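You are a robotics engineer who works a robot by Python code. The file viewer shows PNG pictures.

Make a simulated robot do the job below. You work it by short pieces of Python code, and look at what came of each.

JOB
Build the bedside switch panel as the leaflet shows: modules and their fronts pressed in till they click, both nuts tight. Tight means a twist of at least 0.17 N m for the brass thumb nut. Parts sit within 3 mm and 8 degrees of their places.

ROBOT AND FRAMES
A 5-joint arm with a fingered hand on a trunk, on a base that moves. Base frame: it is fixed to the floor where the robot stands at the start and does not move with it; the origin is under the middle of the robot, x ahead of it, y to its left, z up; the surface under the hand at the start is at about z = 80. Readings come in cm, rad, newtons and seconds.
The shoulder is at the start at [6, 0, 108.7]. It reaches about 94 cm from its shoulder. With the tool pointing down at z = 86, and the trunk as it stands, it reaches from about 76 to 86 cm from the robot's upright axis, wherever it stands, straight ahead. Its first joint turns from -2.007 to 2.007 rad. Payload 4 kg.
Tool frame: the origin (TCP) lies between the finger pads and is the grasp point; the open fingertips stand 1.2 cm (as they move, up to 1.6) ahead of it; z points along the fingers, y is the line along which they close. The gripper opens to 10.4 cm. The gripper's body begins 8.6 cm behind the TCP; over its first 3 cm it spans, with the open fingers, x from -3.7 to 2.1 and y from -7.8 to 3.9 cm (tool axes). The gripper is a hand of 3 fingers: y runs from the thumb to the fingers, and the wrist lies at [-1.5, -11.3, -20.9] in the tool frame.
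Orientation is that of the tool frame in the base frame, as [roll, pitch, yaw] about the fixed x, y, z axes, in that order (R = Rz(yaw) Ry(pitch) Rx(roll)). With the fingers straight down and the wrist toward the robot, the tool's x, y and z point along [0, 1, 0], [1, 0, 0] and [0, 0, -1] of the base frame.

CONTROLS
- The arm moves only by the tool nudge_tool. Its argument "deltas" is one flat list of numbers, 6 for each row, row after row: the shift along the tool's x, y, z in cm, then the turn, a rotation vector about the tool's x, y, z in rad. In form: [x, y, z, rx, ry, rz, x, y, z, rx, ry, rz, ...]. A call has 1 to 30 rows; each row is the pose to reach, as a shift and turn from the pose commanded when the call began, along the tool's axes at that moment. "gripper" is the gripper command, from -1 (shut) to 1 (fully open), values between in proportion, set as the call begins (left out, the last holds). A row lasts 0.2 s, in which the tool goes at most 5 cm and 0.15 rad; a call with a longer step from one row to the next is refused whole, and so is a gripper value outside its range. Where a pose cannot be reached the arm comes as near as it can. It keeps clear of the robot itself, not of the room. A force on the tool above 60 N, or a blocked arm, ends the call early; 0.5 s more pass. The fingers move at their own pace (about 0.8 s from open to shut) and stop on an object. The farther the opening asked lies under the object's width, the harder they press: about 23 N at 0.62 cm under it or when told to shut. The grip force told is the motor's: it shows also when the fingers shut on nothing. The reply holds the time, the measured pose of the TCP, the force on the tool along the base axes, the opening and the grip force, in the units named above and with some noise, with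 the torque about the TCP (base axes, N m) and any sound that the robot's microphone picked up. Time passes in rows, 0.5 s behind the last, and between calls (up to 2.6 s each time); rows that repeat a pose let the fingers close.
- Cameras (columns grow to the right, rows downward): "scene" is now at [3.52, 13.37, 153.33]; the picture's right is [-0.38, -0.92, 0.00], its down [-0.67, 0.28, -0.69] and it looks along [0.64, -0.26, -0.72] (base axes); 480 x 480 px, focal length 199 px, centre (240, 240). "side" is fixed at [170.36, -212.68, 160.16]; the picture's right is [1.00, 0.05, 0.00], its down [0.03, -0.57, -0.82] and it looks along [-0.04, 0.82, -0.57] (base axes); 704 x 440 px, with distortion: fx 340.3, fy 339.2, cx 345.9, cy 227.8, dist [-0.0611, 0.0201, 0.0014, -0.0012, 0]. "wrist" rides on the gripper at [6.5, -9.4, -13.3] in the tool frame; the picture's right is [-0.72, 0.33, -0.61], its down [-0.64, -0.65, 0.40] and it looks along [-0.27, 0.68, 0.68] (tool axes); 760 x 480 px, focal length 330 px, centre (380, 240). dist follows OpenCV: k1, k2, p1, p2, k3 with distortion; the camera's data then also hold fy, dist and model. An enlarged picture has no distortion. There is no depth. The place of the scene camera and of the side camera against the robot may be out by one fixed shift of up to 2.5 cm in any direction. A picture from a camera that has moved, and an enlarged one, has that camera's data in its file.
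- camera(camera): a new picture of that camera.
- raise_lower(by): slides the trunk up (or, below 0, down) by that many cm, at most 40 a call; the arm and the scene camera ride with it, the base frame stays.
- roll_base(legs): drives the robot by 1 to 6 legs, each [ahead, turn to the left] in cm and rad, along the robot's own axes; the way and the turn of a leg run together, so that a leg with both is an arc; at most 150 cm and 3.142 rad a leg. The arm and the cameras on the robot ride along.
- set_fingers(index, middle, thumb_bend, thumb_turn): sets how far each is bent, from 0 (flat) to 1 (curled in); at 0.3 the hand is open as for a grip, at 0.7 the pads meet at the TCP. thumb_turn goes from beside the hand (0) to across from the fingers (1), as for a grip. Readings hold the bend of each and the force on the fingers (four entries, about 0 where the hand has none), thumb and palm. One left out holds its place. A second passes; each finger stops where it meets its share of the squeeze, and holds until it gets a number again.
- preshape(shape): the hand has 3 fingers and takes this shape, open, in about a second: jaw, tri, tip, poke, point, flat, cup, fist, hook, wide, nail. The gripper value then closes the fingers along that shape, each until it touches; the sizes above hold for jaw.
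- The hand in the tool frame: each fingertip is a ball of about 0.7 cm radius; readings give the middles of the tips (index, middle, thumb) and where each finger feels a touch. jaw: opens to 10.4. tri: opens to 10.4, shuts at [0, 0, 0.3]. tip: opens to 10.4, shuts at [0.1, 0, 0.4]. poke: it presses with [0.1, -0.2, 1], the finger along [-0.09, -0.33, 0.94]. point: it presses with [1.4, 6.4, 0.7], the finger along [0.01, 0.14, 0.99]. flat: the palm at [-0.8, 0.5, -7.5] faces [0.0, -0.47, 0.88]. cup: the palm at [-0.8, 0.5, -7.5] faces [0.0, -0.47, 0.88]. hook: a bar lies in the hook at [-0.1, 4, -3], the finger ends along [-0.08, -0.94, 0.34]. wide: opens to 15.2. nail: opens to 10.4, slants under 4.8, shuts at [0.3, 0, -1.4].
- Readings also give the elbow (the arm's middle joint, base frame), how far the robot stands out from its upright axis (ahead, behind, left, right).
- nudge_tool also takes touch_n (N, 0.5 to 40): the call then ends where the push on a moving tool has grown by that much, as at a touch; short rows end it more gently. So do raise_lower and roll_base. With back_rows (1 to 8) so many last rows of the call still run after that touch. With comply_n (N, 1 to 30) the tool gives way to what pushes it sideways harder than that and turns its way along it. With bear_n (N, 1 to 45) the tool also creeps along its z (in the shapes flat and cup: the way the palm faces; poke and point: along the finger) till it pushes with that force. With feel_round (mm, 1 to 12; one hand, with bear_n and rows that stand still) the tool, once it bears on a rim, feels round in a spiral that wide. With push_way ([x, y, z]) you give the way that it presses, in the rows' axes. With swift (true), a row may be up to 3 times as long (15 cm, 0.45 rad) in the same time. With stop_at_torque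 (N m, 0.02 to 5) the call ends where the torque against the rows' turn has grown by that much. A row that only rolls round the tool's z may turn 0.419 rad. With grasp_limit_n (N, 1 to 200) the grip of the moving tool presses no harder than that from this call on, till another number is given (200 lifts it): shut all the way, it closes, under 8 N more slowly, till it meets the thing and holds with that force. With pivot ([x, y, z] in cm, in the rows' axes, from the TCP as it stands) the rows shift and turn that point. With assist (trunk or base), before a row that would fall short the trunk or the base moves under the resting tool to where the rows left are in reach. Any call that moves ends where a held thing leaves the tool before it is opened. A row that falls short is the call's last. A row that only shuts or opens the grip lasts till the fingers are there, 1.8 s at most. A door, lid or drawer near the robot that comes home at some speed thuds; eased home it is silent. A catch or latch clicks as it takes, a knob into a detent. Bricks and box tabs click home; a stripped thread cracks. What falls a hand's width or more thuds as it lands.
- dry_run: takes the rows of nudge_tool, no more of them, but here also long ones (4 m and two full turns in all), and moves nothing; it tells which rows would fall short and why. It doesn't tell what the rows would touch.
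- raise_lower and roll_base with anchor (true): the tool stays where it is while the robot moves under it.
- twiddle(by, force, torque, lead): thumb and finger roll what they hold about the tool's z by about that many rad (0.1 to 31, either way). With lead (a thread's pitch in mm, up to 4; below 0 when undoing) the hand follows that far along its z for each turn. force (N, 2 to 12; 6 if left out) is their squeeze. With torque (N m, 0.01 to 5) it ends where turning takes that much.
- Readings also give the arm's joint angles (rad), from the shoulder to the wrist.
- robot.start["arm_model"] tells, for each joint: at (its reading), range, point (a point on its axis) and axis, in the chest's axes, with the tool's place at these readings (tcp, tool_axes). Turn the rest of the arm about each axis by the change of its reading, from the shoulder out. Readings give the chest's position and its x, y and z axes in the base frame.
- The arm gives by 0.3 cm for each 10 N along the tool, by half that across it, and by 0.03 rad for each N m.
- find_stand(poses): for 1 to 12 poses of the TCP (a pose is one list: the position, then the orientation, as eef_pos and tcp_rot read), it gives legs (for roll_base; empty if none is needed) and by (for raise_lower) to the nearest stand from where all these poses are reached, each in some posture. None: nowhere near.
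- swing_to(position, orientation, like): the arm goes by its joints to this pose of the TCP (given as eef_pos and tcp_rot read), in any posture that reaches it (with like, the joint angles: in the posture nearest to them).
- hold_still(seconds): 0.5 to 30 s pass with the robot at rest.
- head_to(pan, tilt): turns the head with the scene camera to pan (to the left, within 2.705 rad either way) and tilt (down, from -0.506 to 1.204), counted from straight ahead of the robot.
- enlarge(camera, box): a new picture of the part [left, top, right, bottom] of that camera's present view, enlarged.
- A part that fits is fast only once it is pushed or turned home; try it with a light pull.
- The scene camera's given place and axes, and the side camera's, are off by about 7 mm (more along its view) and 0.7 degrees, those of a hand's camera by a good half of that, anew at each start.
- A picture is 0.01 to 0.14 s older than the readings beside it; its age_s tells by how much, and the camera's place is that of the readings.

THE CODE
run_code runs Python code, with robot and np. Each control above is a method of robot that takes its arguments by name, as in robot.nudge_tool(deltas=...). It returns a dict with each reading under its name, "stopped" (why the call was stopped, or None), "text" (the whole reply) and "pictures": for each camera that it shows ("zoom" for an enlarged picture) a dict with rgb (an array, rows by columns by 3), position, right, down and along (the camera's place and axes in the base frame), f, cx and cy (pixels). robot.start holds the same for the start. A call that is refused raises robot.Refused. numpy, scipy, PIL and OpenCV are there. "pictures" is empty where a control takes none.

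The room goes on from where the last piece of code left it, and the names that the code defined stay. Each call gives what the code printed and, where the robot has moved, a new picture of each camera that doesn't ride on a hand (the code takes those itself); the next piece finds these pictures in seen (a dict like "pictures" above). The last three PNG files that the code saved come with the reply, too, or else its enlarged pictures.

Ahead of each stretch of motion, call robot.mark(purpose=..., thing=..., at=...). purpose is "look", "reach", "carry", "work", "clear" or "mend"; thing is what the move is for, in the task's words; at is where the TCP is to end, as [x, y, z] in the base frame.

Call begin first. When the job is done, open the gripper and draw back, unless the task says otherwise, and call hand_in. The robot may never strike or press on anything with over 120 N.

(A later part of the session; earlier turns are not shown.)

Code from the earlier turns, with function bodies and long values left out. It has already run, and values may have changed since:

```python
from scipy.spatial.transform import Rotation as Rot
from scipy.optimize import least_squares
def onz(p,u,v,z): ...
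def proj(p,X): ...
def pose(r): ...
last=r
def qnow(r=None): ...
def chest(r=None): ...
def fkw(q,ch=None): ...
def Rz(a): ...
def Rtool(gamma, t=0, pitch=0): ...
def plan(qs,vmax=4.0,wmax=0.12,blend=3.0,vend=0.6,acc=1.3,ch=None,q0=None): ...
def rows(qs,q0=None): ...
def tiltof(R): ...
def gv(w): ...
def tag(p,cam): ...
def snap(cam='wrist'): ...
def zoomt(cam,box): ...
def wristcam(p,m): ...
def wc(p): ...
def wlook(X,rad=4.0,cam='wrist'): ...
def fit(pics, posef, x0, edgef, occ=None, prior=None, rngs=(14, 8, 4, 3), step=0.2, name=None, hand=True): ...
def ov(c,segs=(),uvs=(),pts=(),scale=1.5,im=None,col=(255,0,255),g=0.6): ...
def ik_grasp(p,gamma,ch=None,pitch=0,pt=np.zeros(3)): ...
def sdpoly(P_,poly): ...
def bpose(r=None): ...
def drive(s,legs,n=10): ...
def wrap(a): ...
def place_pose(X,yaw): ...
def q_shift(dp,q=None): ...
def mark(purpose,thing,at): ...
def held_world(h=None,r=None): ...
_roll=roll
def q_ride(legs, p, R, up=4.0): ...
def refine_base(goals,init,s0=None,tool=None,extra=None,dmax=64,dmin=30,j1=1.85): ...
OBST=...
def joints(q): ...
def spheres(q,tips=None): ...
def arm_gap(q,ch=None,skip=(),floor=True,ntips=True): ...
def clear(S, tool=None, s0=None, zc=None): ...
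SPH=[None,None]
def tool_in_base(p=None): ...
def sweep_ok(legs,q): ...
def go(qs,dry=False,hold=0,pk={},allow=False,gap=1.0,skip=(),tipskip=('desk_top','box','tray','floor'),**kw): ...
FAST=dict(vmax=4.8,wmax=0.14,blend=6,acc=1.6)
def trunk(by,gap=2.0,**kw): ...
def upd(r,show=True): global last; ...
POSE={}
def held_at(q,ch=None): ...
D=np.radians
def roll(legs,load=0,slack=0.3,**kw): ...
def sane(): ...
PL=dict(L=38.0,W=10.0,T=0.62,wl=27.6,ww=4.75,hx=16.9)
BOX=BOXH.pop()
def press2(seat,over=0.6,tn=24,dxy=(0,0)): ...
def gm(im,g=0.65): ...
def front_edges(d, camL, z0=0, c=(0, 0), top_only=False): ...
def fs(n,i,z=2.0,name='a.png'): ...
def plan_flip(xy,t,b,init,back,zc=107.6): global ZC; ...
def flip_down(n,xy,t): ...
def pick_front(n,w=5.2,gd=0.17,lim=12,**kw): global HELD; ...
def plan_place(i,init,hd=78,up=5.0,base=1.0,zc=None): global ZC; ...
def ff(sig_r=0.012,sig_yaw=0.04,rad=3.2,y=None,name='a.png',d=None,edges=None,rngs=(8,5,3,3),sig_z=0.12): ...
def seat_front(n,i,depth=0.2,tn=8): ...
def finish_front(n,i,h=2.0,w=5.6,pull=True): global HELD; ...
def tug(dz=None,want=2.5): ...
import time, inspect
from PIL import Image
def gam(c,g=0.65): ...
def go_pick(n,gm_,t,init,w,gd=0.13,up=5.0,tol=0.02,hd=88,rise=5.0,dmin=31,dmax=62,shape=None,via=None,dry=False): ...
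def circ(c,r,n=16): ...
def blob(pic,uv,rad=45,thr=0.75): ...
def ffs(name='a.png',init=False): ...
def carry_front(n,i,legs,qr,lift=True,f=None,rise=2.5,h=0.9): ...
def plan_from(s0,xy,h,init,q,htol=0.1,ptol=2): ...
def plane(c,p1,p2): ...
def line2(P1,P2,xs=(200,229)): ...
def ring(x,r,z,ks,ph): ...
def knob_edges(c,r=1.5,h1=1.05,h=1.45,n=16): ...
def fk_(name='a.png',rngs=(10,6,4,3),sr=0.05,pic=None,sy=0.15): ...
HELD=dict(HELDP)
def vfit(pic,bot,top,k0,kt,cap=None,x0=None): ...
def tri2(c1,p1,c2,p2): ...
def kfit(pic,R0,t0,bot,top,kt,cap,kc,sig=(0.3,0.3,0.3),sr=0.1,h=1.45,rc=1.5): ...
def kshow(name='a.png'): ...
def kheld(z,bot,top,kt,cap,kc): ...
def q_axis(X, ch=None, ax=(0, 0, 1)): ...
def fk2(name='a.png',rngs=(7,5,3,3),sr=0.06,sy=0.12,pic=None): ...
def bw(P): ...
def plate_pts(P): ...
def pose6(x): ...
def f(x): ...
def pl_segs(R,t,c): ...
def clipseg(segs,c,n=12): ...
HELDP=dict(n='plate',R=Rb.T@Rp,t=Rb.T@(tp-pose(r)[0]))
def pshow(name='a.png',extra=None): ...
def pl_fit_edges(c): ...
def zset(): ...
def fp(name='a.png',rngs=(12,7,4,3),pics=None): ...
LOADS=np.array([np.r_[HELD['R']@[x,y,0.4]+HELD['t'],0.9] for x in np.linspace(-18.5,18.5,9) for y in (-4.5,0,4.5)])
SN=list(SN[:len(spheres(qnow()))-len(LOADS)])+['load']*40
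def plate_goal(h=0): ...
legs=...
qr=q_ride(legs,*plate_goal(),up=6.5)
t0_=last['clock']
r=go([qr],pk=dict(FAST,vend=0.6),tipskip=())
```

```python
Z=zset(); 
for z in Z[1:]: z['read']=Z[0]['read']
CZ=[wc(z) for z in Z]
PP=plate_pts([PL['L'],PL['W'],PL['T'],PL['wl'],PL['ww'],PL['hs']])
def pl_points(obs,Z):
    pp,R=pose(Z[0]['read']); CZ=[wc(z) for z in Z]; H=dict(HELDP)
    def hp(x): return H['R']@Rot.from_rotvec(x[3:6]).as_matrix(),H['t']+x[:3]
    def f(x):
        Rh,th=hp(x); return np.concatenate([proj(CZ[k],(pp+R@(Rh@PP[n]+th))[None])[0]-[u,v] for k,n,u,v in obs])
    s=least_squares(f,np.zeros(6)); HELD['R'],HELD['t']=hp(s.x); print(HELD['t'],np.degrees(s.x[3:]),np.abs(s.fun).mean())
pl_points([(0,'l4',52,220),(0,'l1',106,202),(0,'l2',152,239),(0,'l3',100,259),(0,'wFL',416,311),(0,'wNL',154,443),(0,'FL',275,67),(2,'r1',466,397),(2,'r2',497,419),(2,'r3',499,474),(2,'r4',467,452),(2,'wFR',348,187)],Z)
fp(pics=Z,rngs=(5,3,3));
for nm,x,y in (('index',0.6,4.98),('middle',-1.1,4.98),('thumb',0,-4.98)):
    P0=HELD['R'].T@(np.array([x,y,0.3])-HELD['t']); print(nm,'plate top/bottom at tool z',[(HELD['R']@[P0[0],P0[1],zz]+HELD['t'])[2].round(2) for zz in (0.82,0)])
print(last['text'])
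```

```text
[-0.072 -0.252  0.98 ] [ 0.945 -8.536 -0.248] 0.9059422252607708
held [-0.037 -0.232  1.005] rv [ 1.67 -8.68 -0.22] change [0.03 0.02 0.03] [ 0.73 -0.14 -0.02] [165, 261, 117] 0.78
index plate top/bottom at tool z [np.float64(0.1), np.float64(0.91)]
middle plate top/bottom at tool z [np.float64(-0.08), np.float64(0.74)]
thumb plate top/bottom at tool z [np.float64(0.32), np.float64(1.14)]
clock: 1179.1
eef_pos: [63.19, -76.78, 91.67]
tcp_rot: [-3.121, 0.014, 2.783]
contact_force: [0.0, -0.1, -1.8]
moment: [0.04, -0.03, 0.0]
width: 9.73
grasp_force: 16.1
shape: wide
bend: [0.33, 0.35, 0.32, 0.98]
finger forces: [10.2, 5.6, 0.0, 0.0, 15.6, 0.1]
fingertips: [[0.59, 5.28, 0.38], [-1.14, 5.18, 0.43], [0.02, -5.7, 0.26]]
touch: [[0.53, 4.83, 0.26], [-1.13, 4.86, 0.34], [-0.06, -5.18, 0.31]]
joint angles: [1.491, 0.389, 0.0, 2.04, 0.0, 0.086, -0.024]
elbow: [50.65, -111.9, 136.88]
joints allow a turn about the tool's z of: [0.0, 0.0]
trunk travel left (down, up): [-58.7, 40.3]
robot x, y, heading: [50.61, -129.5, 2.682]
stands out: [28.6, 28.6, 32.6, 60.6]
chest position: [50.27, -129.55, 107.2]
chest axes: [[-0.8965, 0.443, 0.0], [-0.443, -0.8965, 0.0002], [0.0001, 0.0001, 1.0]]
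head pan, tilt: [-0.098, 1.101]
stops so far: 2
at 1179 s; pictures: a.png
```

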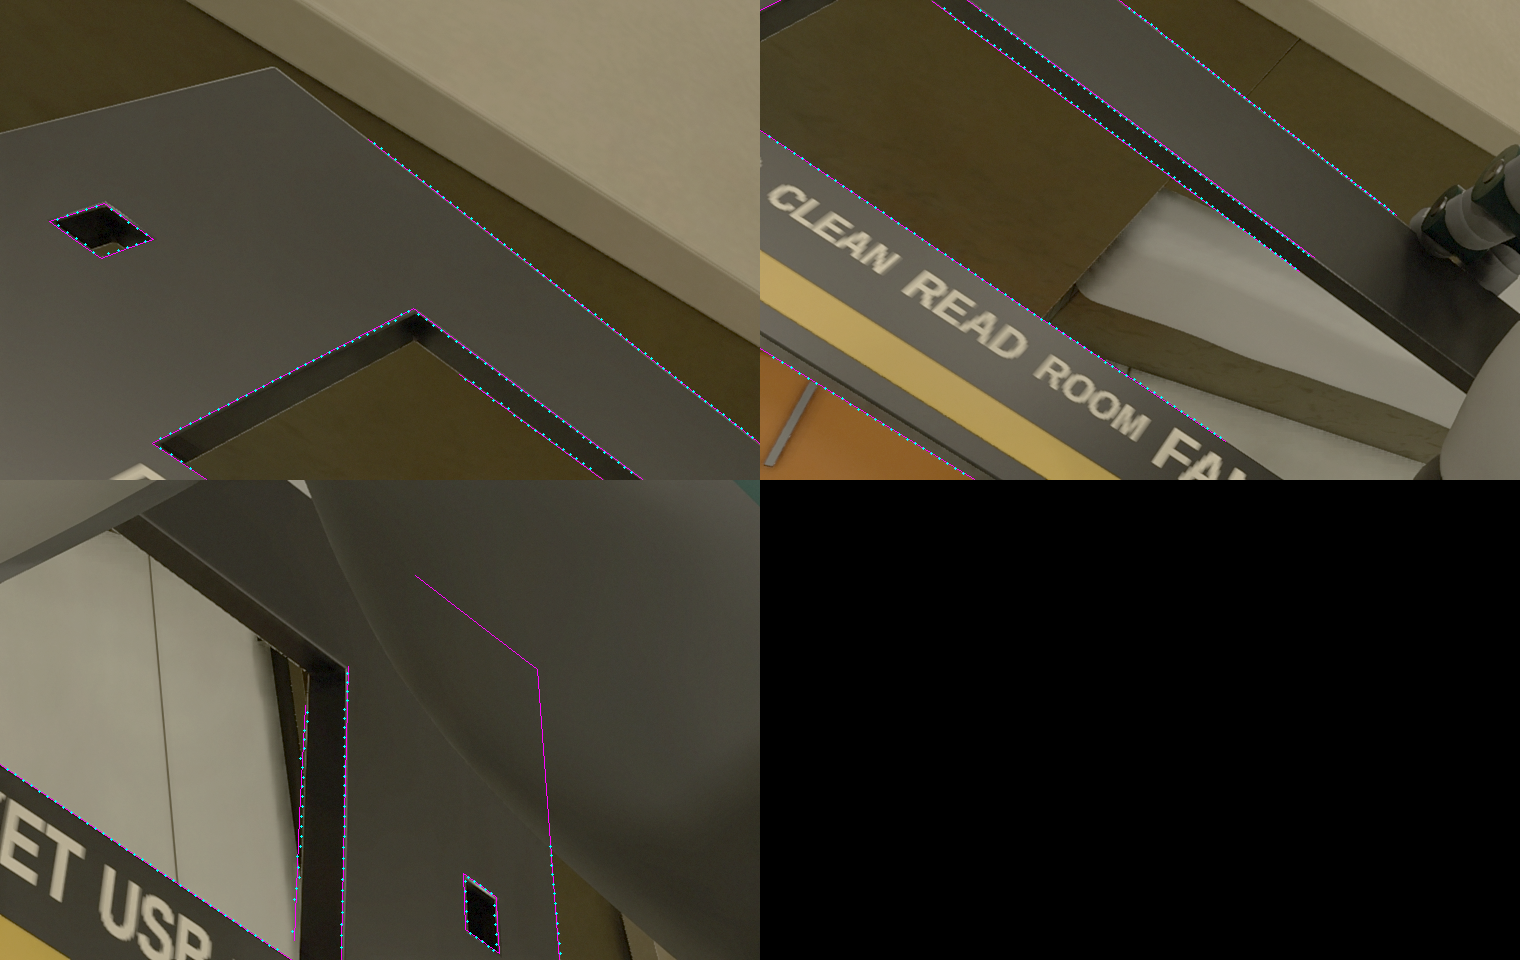

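```python
print('desk edge',[onz(CZ[0],u,v,80).round(1) for u,v in((232,0),(760,322))],onz(CZ[1],760,170,80).round(1),onz(CZ[1],480,0,80).round(1))
Rw,tw=held_world(); print(tw,Rw[:,2],[ (Rw@[x,y,0]+tw).round(1) for x in(-19,19) for y in(-5,5)])
LOADS=np.array([np.r_[HELD['R']@[x,y,0.4]+HELD['t'],0.45] for x in np.linspace(-18.5,18.5,9) for y in (-4.5,0,4.5)]); SPH[1]=None
Xd=np.array([53.5,-49.0,80.65])
qd=q_axis(Xd); qm=q_axis(Xd+[0.8,-2.5,4.6]); J=joints(qd)[0]; print(qd.round(2),np.linalg.norm(J[3]-J[1]),np.degrees(np.arctan2(*held_at(qd)[0][1::-1,0])))
PKD=dict(vmax=4.8,vend=0.5,acc=1.6,blend=3)
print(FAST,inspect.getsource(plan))
path=plan([qm,qd],**PKD)
for q in path: print(held_at(q)[1].round(1),np.degrees(np.arccos(held_at(q)[0][2,2])).round(1),arm_gap(q),q.round(2))
print(robot.dry_run(deltas=rows(path))['text'][:300])
```

```text
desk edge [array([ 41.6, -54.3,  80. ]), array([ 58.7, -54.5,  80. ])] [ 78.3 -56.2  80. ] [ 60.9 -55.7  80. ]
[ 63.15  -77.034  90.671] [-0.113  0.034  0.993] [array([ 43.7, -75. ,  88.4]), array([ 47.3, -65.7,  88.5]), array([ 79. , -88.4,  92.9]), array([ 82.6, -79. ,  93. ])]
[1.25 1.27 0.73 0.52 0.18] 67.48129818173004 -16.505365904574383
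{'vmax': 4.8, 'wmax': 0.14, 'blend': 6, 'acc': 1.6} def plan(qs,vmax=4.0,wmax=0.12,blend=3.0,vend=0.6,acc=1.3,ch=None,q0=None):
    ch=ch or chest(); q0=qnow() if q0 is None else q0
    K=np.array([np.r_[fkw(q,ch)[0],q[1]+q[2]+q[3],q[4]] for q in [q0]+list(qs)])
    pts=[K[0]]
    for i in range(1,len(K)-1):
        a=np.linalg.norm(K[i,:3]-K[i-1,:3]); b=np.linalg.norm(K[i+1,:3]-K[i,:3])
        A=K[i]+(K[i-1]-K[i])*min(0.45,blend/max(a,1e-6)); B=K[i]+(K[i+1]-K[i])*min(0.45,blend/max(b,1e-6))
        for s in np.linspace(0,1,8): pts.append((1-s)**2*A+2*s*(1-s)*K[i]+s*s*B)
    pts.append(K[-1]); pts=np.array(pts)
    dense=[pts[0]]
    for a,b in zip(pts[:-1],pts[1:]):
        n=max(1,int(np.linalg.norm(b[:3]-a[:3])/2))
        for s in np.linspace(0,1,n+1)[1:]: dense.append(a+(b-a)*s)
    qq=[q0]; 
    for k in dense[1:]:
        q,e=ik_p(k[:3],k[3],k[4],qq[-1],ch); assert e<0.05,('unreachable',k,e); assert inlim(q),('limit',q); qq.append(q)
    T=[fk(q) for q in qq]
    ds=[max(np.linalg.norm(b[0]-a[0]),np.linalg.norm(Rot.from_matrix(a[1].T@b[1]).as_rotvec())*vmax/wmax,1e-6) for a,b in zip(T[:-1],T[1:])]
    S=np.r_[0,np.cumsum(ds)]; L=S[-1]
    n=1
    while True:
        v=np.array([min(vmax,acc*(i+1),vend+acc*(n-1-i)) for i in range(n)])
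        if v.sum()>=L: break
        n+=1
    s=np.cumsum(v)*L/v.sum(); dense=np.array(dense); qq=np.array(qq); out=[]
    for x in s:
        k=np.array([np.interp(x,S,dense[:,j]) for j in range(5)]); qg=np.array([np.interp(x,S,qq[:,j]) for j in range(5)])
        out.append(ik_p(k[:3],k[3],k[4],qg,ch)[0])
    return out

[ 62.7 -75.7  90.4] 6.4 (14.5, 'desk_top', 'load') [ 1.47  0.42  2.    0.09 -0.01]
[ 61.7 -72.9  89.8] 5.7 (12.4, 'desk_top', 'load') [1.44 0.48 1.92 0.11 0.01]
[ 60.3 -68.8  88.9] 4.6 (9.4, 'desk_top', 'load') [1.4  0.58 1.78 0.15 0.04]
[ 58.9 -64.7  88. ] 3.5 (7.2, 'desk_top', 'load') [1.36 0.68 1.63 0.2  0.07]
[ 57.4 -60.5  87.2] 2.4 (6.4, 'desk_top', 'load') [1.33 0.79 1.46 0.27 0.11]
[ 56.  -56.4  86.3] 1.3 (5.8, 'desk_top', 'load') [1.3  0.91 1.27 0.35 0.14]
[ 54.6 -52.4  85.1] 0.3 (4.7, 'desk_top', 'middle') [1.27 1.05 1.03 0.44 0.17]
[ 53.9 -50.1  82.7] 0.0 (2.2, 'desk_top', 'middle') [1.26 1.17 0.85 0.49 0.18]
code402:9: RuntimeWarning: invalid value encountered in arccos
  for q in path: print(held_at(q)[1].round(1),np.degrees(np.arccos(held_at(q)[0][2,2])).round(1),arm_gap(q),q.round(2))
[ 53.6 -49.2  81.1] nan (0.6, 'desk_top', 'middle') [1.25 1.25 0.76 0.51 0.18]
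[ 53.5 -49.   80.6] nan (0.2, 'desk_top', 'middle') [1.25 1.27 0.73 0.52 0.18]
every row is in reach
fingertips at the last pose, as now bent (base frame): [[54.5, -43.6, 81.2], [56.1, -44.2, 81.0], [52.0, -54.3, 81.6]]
at 1179 s; pictures: scene, side
```

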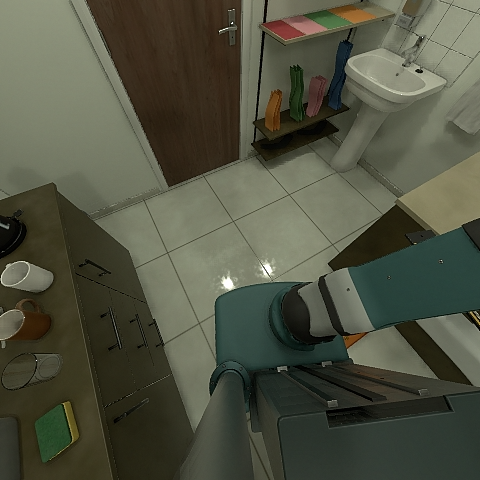

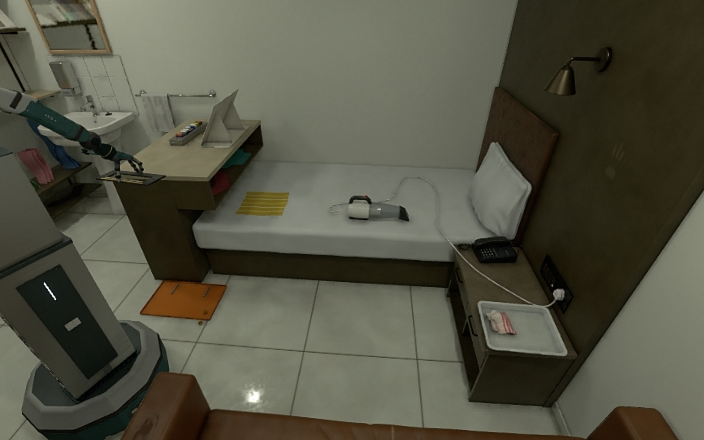

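```python
Xd=np.array([53.5,-49.0,81.0]); qd=q_axis(Xd); qm=q_axis(Xd+[0.8,-2.5,4.4])
mark('mend','cover plate',fkw(qd)[0])
t0_=last['clock']; r=go([qm,qd],pk=PKD,allow=True); print(last['clock']-t0_,r['fingertips'],r['finger forces'],r.get('heard'))
Z=zset()
for z in Z[1:]: z['read']=Z[0]['read']
def zshow(Z,name='a.png'):
    pp,R=pose(Z[0]['read']); Rw,tw=R@HELD['R'],pp+R@HELD['t']; W_=Image.new('RGB',(1520,960))
    for k,z in enumerate(Z):
        c=dict(wc(z)); c['rgb']=z['rgb']; W_.paste(ov(c,clipseg([(Rw@a+tw,Rw@b+tw) for a,b in pl_fit_edges(0)],c,3),scale=1.0),((k%2)*760,(k//2)*480))
    W_.paste(Image.fromarray(gm(snap('wrist')['rgb'])),(760,480)); W_.save(name)
zshow(Z)
```

```text
t1182 p[53.56, -48.98, 82.08] F[-0.2, 0.5, 0.5] w9.02 g16
2.5 [[0.43, 4.61, 0.58], [-1.03, 4.43, 0.45], [-0.08, -3.51, 0.59]] [0.1, 0.1, 0.1, 0.0, 0.1, 0.0] None
at 1182 s; pictures: scene, side, a.png
```

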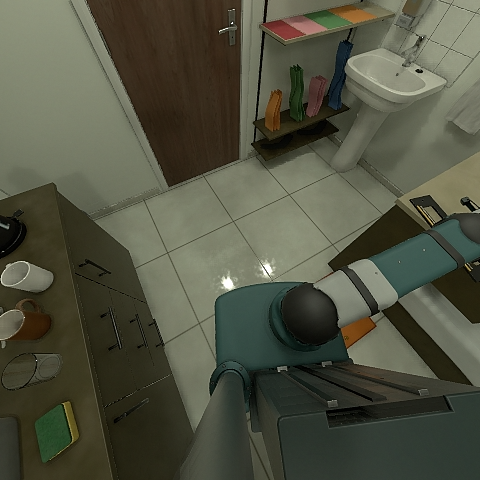

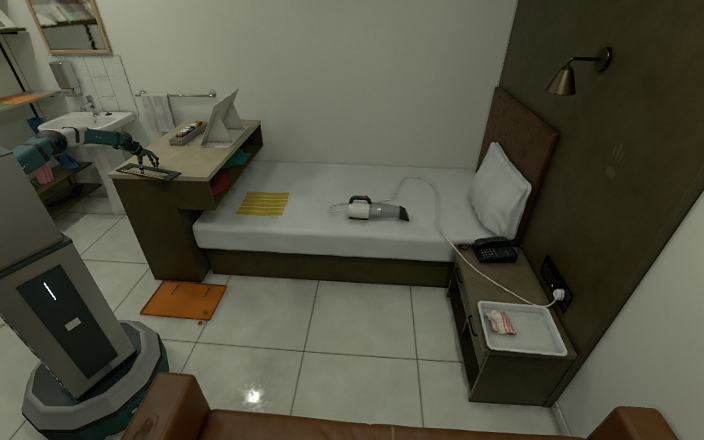

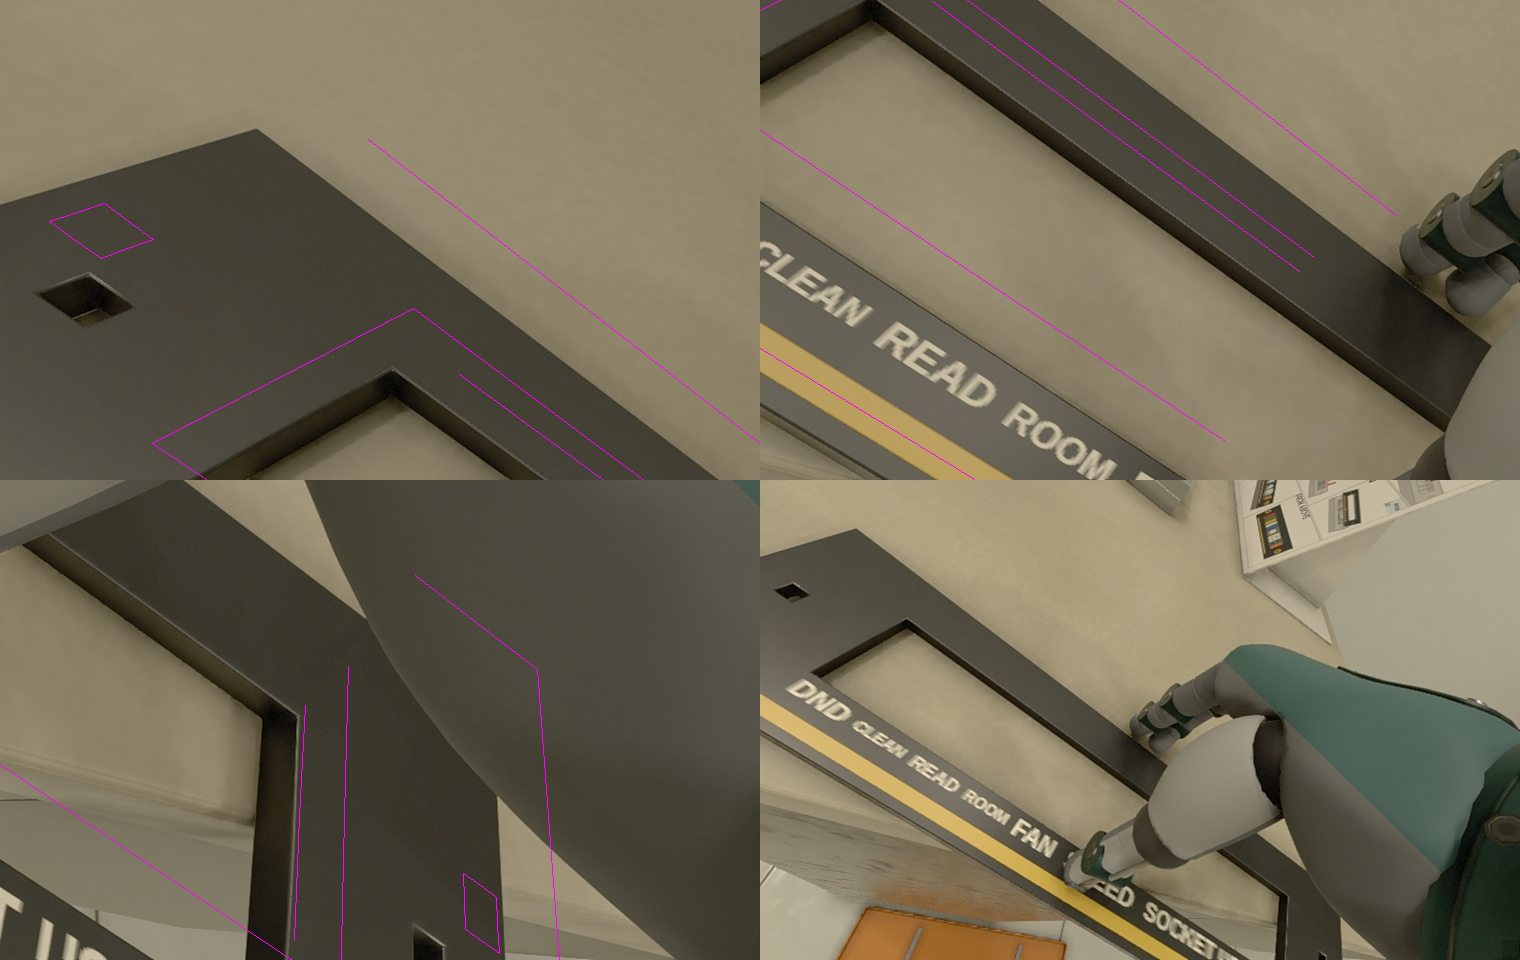

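```python
HELD=None; LOADS=np.zeros((0,4)); SPH[1]=None
def pl_world(obs,Z,x0,flat=True):
    CZ=[wc(z) for z in Z]
    def f(x):
        R,t=pose6(x); return np.r_[np.concatenate([proj(CZ[k],(R@PP[n]+t)[None])[0]-[u,v] for k,n,u,v in obs]),(x[4:6]/0.002 if flat else []),((x[2]-80)/0.1 if flat else [])]
    s=least_squares(f,x0); print(s.x[:3].round(2),np.degrees(s.x[3:]).round(2),np.abs(s.fun).mean().round(2)); return pose6(s.x)
POSE['plate']=pl_world([(0,'l4',35,293),(0,'l1',89,272),(0,'l2',134,307),(0,'l3',81,329),(0,'wFL',393,367),(0,'FL',257,128),(2,'wFR',299,235),(2,'r1',415,444)],Z,[53.3,-49.9,80,D(-16),0,0])
Rp,tp=POSE['plate']; print([(Rp@PP[k]+tp).round(1) for k in('FL','FR','NL','NR')])
fD=snap('wrist'); cD=wc(fD); Image.fromarray(gm(fD['rgb'])).resize((1520,960),Image.LANCZOS).save('a.png')
print(last['fingertips'],last['finger forces'],last['bend'])
```

```text
[ 53.32 -49.86  80.06] [-16.9   -0.05  -0.04] 1.01
[array([ 36.6, -39.6,  80.9]), array([ 72.9, -50.6,  80.9]), array([ 33.7, -49.1,  80.9]), array([ 70. , -60.1,  80.9])]
[[0.43, 4.61, 0.58], [-1.03, 4.43, 0.45], [-0.08, -3.51, 0.59]] [0.1, 0.1, 0.1, 0.0, 0.1, 0.0] [0.37, 0.42, 0.34, 0.99]
at 1182 s; pictures: a.png
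```

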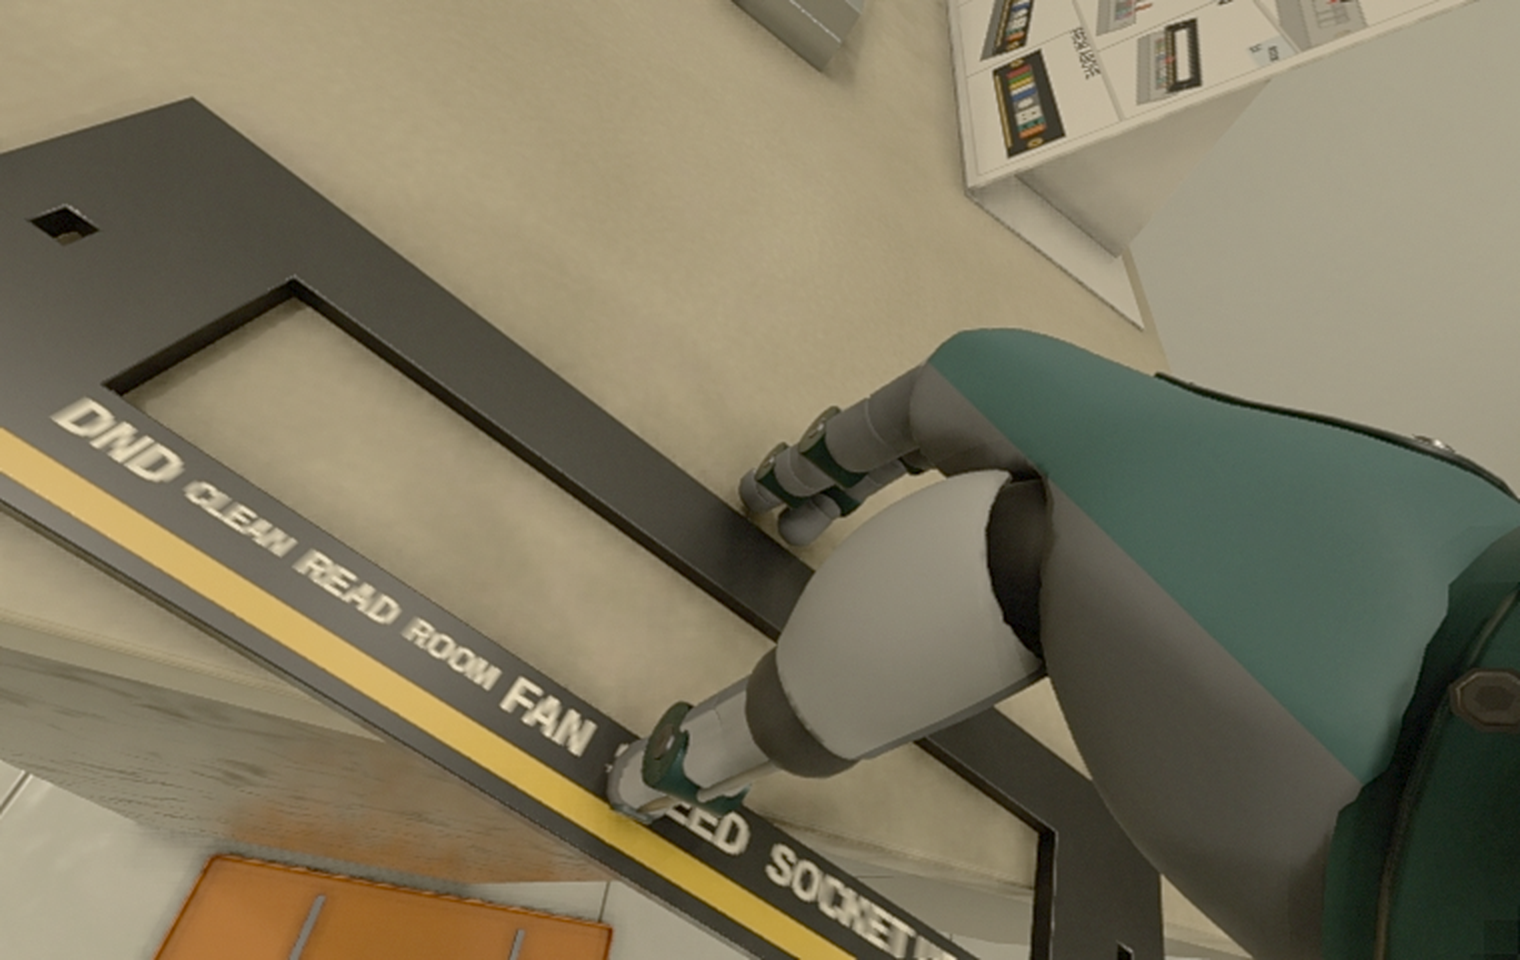

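```python
print('desk edge',[onz(cD,u/2,v/2,80).round(1) for u,v in((0,612),(230,680),(800,848),(1025,888))])
GB=np.array([-11.6,-3.67,0.]); XB=Rp@GB+tp; gB=np.arctan2(Rp[1,1],Rp[0,1]); print(XB,np.degrees(gB))
Rg=Rtool(gB,0); g=(XB+[0,0,1.0],Rg); SPH[1]=None
legs=refine_base([(*g,0.005)],[[26,-0.03]],extra=lambda e:30*abs(wrap(e[2]-D(151.5))),dmin=50,dmax=58)
qr=q_ride(legs,*g,up=4.0); print(qr.round(2),fkw(qr)[0],sweep_ok(legs,qr))
mark('reach','cover plate',g[0])
r=go([q_shift([0,-0.5,2.5]),qr],pk=dict(vmax=3,vend=0.8,acc=0.8,blend=2),gripper=0.3,gap=-1); assert np.linalg.norm(pose(r)[0]-fkw(qr)[0])<1.5
upd(robot.preshape(shape='nail')); print(last['fingertips'],last['width'])
roll(legs)
qa=ik_grasp(XB+[0,0,3.2],gB,pt=np.array([0.3,0,0]))[0]
r=go([qa],gripper=gv(3.7),hold=2,pk=dict(vmax=1,vend=0.3,acc=0.5)); print(r['fingertips'],r['width'],r['bend'],tiltof(pose(r)[1]))
zN=wlook(XB+[0,0,2],7); Image.fromarray(gm(zN['rgb'])).resize((1140,720),Image.LANCZOS).save('a.png')
zS=wlook(XB+[0,0,3],5,cam='side'); Image.fromarray(gm(zS['rgb'])).save('b.png')
```

```text
desk edge [array([ 40.4, -52.5,  80. ]), array([ 44. , -52.7,  80. ]), array([ 57.7, -53.5,  80. ]), array([ 66.4, -53.3,  80. ])]
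[ 41.152 -50.004  80.05 ] 73.1018023446253
legs [[24.49, -0.0385]] cost 25 viol 0.000 end [  28.4 -118.3] 151 [(0.3, 56.5, 78)]
[1.36 0.84 1.47 0.19 0.  ] [ 60.254 -60.834  85.05 ] True
t1184 p[60.33, -60.77, 85.12] F[0.0, 0.5, 0.2] w9.56 g0
t1185 p[60.35, -60.76, 85.11] F[0.8, -0.1, -0.9] w9.45 g0
[[0.23, 5.54, 0.35], [-1.03, -0.27, -4.32], [0.01, -5.86, 0.16]] 9.45
t1186 p[41.46, -50.01, 85.02] F[0.4, -0.2, 0.5] w9.34 g0
base [  28.5  -118.42] 151.4 planned [  28.44 -118.37] 151.5 read [28.25, -118.34, 2.642]
t1188 p[41.31, -49.83, 83.19] F[-0.26, 0.48, 0.07] w3.61 g0
[[0.23, 2.3, -1.38], [-0.92, -0.44, -4.85], [0.12, -2.54, -1.58]] 3.61 [0.7, 0.94, 0.46, 1.0] 0.11459155902616468
at 1188 s; pictures: scene, side, a.png, b.png
```

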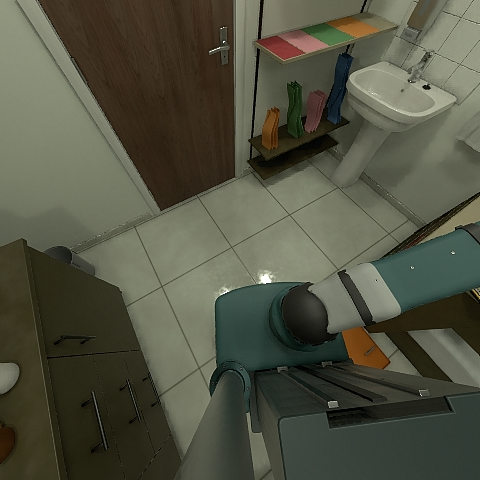

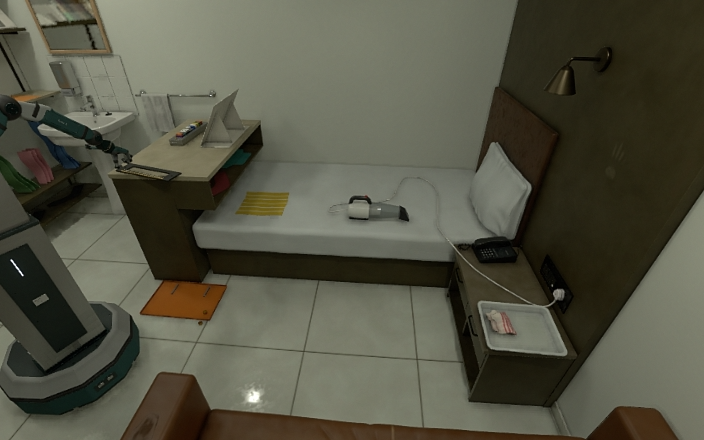

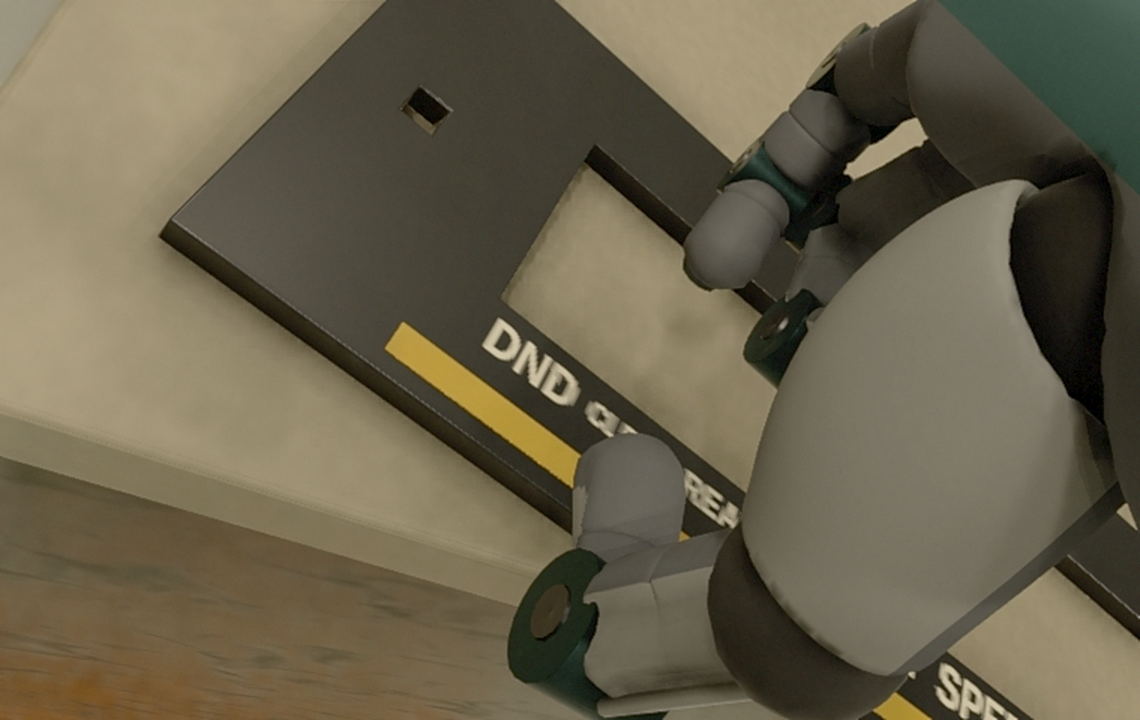

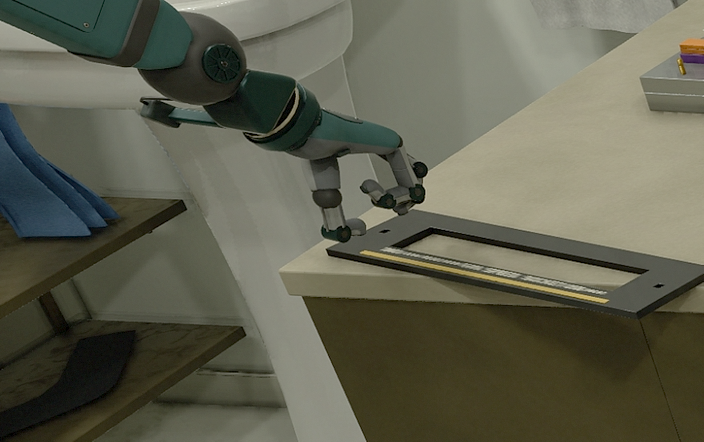

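```python
POSE['plate']=pl_world([(0,'NL',171/1.5,220/1.5),(0,'wFL',596/1.5,144/1.5),(0,'wNL',501/1.5,299/1.5),(0,'l1',421/1.5,86/1.5),(0,'l2',454/1.5,112/1.5),(0,'l3',432/1.5,135/1.5),(0,'l4',400/1.5,109/1.5)],[zN],[53.3,-49.9,80,D(-16.9),0,0])
Rp2,tp2=POSE['plate']; XB2=Rp2@GB+tp2; print(XB2-XB)
XB=np.r_[XB2[:2],80.0]; PTN=np.array([0.18,-0.12,-1.45])
qb=ik_grasp(XB+[0,0,1.05],gB,pt=PTN)[0]; qa=ik_grasp(XB+[0,0,2.3],gB,pt=PTN)[0]; pb,Rb=fkw(qb)
r=go([qa,qb],pk=dict(vmax=1.0,vend=0.2,acc=0.3,blend=0.6),touch_n=2.5,gap=-1); print(pose(r)[0]-pb,r['finger forces'],r['stopped'])
assert not r['stopped']
r=upd(robot.nudge_tool(deltas=[0.]*6*5,bear_n=3)); print(r['finger forces'],r['fingertips'],r.get('mean force'),pose(r)[0]-pb)
zN=wlook(XB+[0,0,1],5); Image.fromarray(gm(zN['rgb'])).resize((1140,720),Image.LANCZOS).save('a.png')
```

```text
[ 53.34 -49.83  80.02] [-17.13  -0.    -0.02] 0.45
[ 0.018  0.086 -0.031]
t1190 p[41.49, -49.97, 79.68] F[-0.3, -0.1, 0.7] w3.61 g0
[ 0.114 -0.114  0.08 ] [0.0, 0.0, 0.0, 0.1, 0.0, 0.0] None
t1191 p[41.45, -49.89, 79.35] F[-0.12, 0.21, 1.02] w3.62 g0 touch: [[0.53, 2.14, -0.66], None, None]
[2.3, 0.1, 0.0, 0.0, 0.0, 0.1] [[0.17, 2.4, -1.43], [-0.88, -0.36, -4.65], [0.18, -2.6, -1.49]] [-0.12, 0.21, 1.02] [ 0.074 -0.034 -0.25 ]
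at 1191 s; pictures: scene, side, a.png
```

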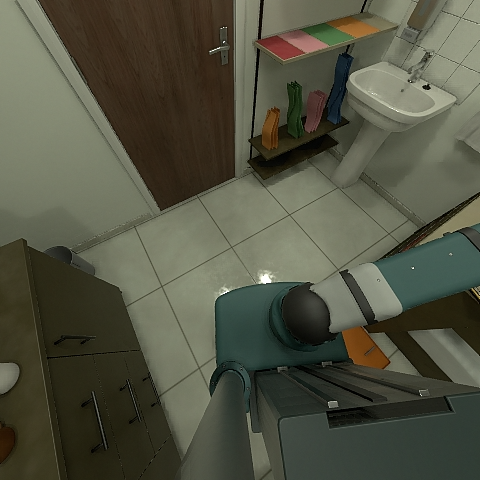

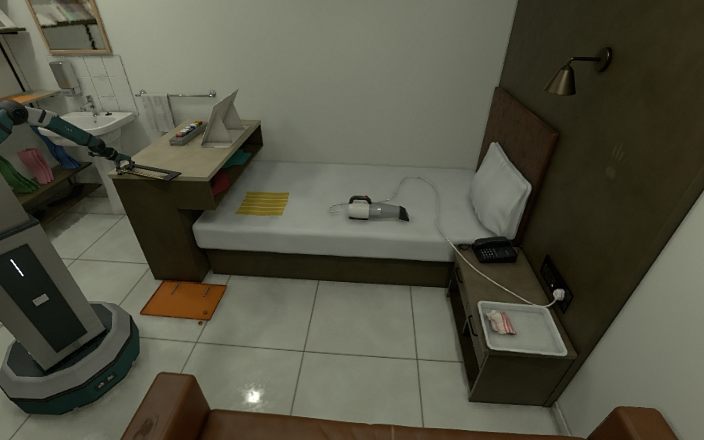

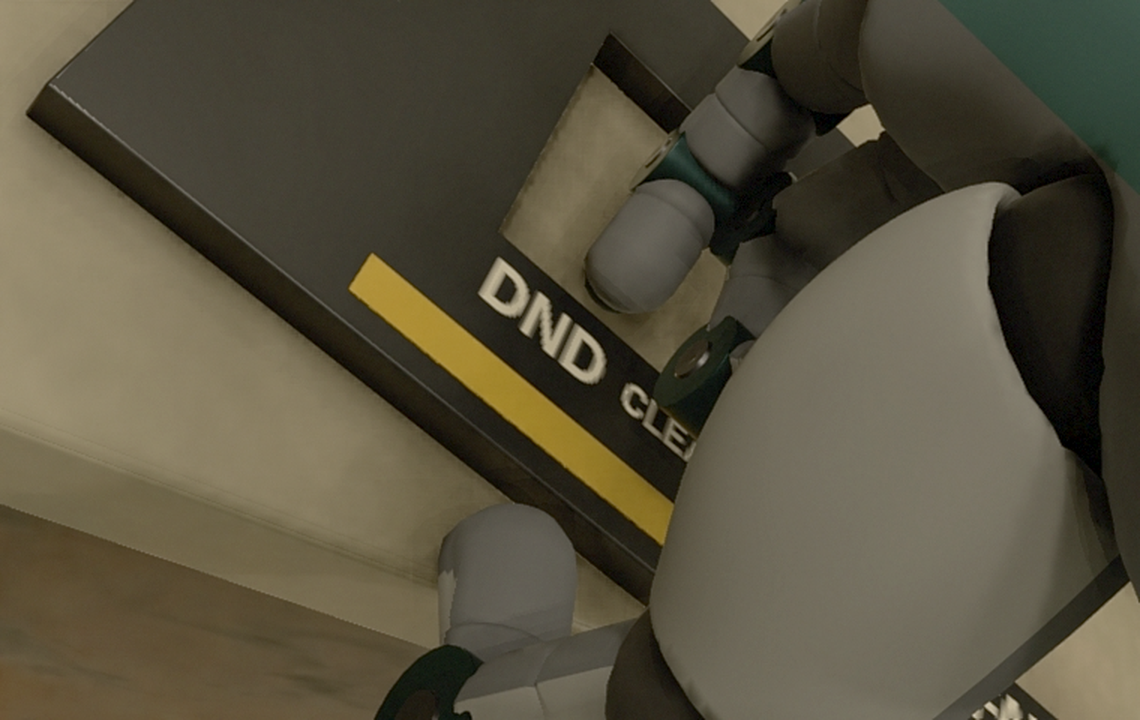

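```python
r=upd(robot.nudge_tool(deltas=[0.]*6*6,bear_n=3,gripper=-1,grasp_limit_n=9)); print(r['finger forces'],r['fingertips'],r.get('mean force'),pose(r)[0]-pb)
zN=wlook(XB+[0,0,1],5); Image.fromarray(gm(zN['rgb'])).resize((1140,720),Image.LANCZOS).save('a.png')
pp,R=pose(r); HELD=dict(n='plate',R=R.T@POSE['plate'][0],t=R.T@(POSE['plate'][1]-pp)); HELDP=dict(HELD)
if 1.8<r['width']<3.0:
    mark('carry','cover plate',[47.2,-13.4,84.8])
    r=go([q_shift([0.1,0.3,1.0])],pk=dict(vmax=0.5,vend=0.3,acc=0.3),hold=2,gap=-1); print(r['finger forces'],r['fingertips'],r.get('mean force'),r['moment'])
    fQ=pshow('b.png')
    zS=wlook(XB+[8,0,1],14,cam='side'); Image.fromarray(gm(zS['rgb'])).save('c.png')
```

```text
t1193 p[41.36, -49.99, 79.42] F[0.63, -0.09, 3.12] w2.24 g9 touch: [[0.09, 1.23, -0.94], None, [-0.01, -1.42, -1.13]]
[11.6, 0.0, 0.0, 0.0, 9.8, 0.0] [[0.13, 1.81, -1.39], [-0.82, -0.46, -5.55], [0.13, -1.94, -1.56]] [0.63, -0.09, 3.12] [-0.016 -0.134 -0.18 ]
t1194 p[41.46, -49.71, 80.1] F[0.03, 0.09, -0.81] w2.16 g9 touch: [[0.08, 1.33, -1.05], None, [-0.09, -1.35, -1.1]]
[8.3, 0.0, 0.0, 0.0, 8.1, 0.0] [[0.13, 1.81, -1.39], [-0.9, -0.31, -5.92], [0.21, -1.88, -1.46]] [0.03, 0.09, -0.81] [-0.02, 0.03, 0.01]
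at 1194 s; pictures: scene, side, a.png, b.png, c.png
```

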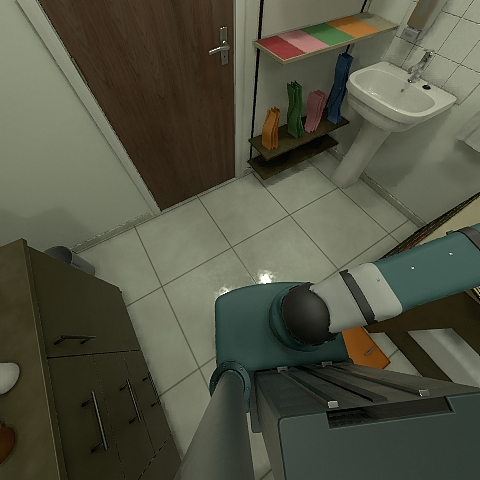

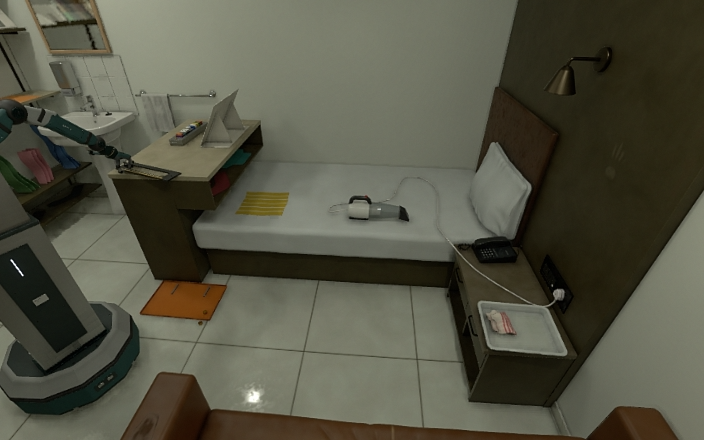

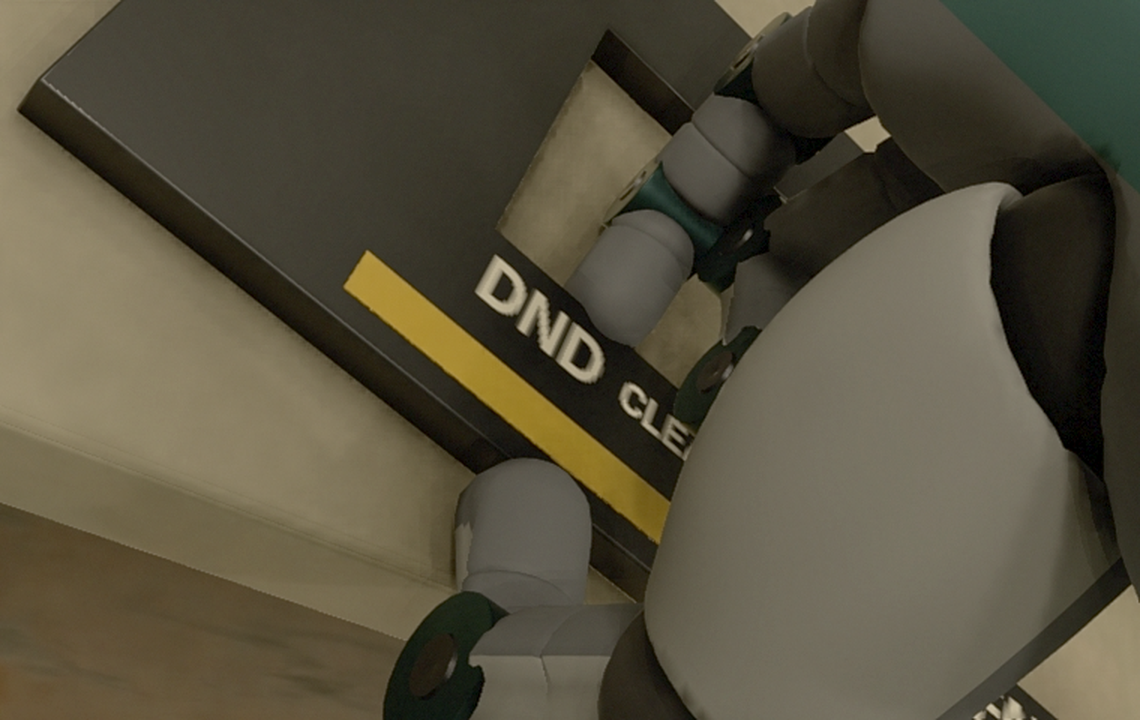

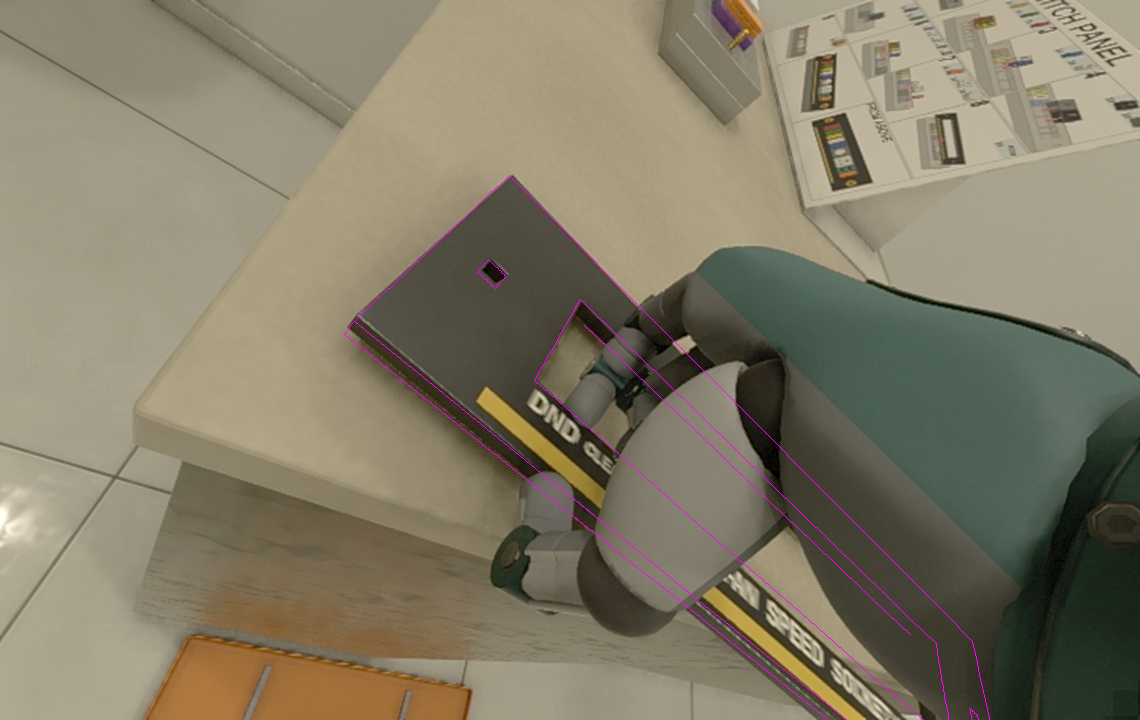

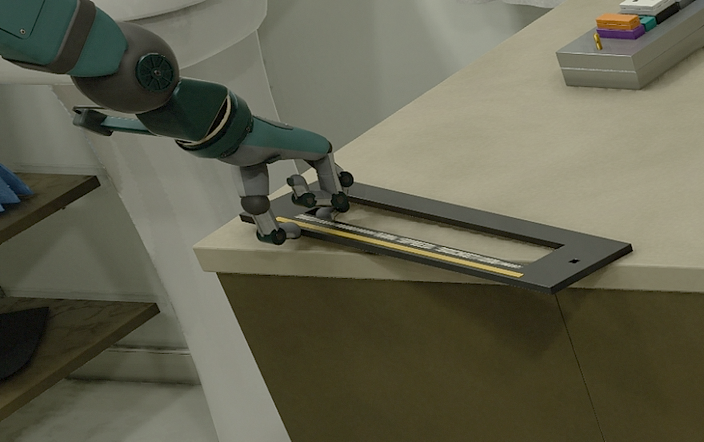

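```python
def plate_sweep(legs,n=8):
    S=drive(bpose(),legs,n); zc=chest()[0][2]
    for s_ in np.vstack([bpose(),S[1:]]):
        Rw,tw=held_at(qnow(),(np.r_[s_[:2],zc],Rz(s_[2]))); C=np.array([Rw@PP[k]+tw for k in('FL','NL','NR','FR')])
        print(s_[:2].round(1),round(np.degrees(s_[2])),'com',tw[:2].round(1),'gam %.0f'%np.degrees(np.arctan2(Rw[1,1],Rw[0,1])),C[:,:2].round(0).tolist(),'box gap %.1f'%sdpoly(C[:,:2],OBST['box'][0]).min())
    print(clear(drive(bpose(),legs,20)[1:],None,bpose()).reshape(-1,20*len(legs)).min(1).round(1))
legs=[[92,-1.12]]; plate_sweep(legs)
```

```text
[  28.4 -118.3] 151 com [ 53.4 -49.6] gam 73 [[37.0, -39.0], [34.0, -49.0], [70.0, -60.0], [73.0, -50.0]] box gap 30.1
[  18.8 -112.1] 143 com [ 53.1 -47.5] gam 65 [[38.0, -35.0], [34.0, -44.0], [68.0, -60.0], [72.0, -51.0]] box gap 25.7
[  10.  -104.6] 135 com [ 53.1 -45.5] gam 57 [[40.0, -31.0], [34.0, -39.0], [66.0, -60.0], [72.0, -52.0]] box gap 21.3
[  2.4 -96. ] 127 com [ 53.3 -43.4] gam 49 [[42.0, -27.0], [36.0, -35.0], [64.0, -60.0], [71.0, -52.0]] box gap 17.0
[ -3.9 -86.4] 119 com [ 53.8 -41.4] gam 41 [[45.0, -24.0], [38.0, -30.0], [62.0, -59.0], [70.0, -53.0]] box gap 13.2
[ -8.8 -76. ] 111 com [ 54.6 -39.5] gam 33 [[49.0, -21.0], [40.0, -26.0], [61.0, -58.0], [69.0, -53.0]] box gap 10.0
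[-12.2 -65. ] 103 com [ 55.7 -37.8] gam 25 [[52.0, -18.0], [43.0, -23.0], [59.0, -57.0], [68.0, -53.0]] box gap 7.3
[-14.  -53.7] 95 com [ 57.  -36.1] gam 17 [[56.0, -17.0], [47.0, -19.0], [58.0, -56.0], [67.0, -53.0]] box gap 5.2
[-14.3 -42.2] 87 com [ 58.5 -34.7] gam 9 [[61.0, -15.0], [51.0, -17.0], [56.0, -54.0], [66.0, -53.0]] box gap 5.7
[10.1  9.6  1.4 49.9 28.2 66.7 25.3]
at 1194 s; pictures: none, as the robot has not moved
```

```python
r=_roll([[46,-0.56]]); print(r['finger forces'],r['fingertips'],r['stopped'],r.get('heard'))
fQ=pshow('a.png')
```

```text
t1197 p[43.87, -35.39, 80.09] F[0.2, -1.4, -0.7] w2.13 g9 touch: [[-0.04, 1.37, -1.11], None, [0.0, -1.22, -1.12]]
base [ -3.78 -86.44] 119.2 planned [ -3.86 -86.36] 119.3 read [-3.4, -86.27, 2.081]
[8.0, 0.1, 0.1, 0.0, 8.2, 0.0] [[0.13, 1.81, -1.39], [-0.9, -0.31, -5.92], [0.21, -1.88, -1.46]] None None
at 1197 s; pictures: scene, side, a.png
```

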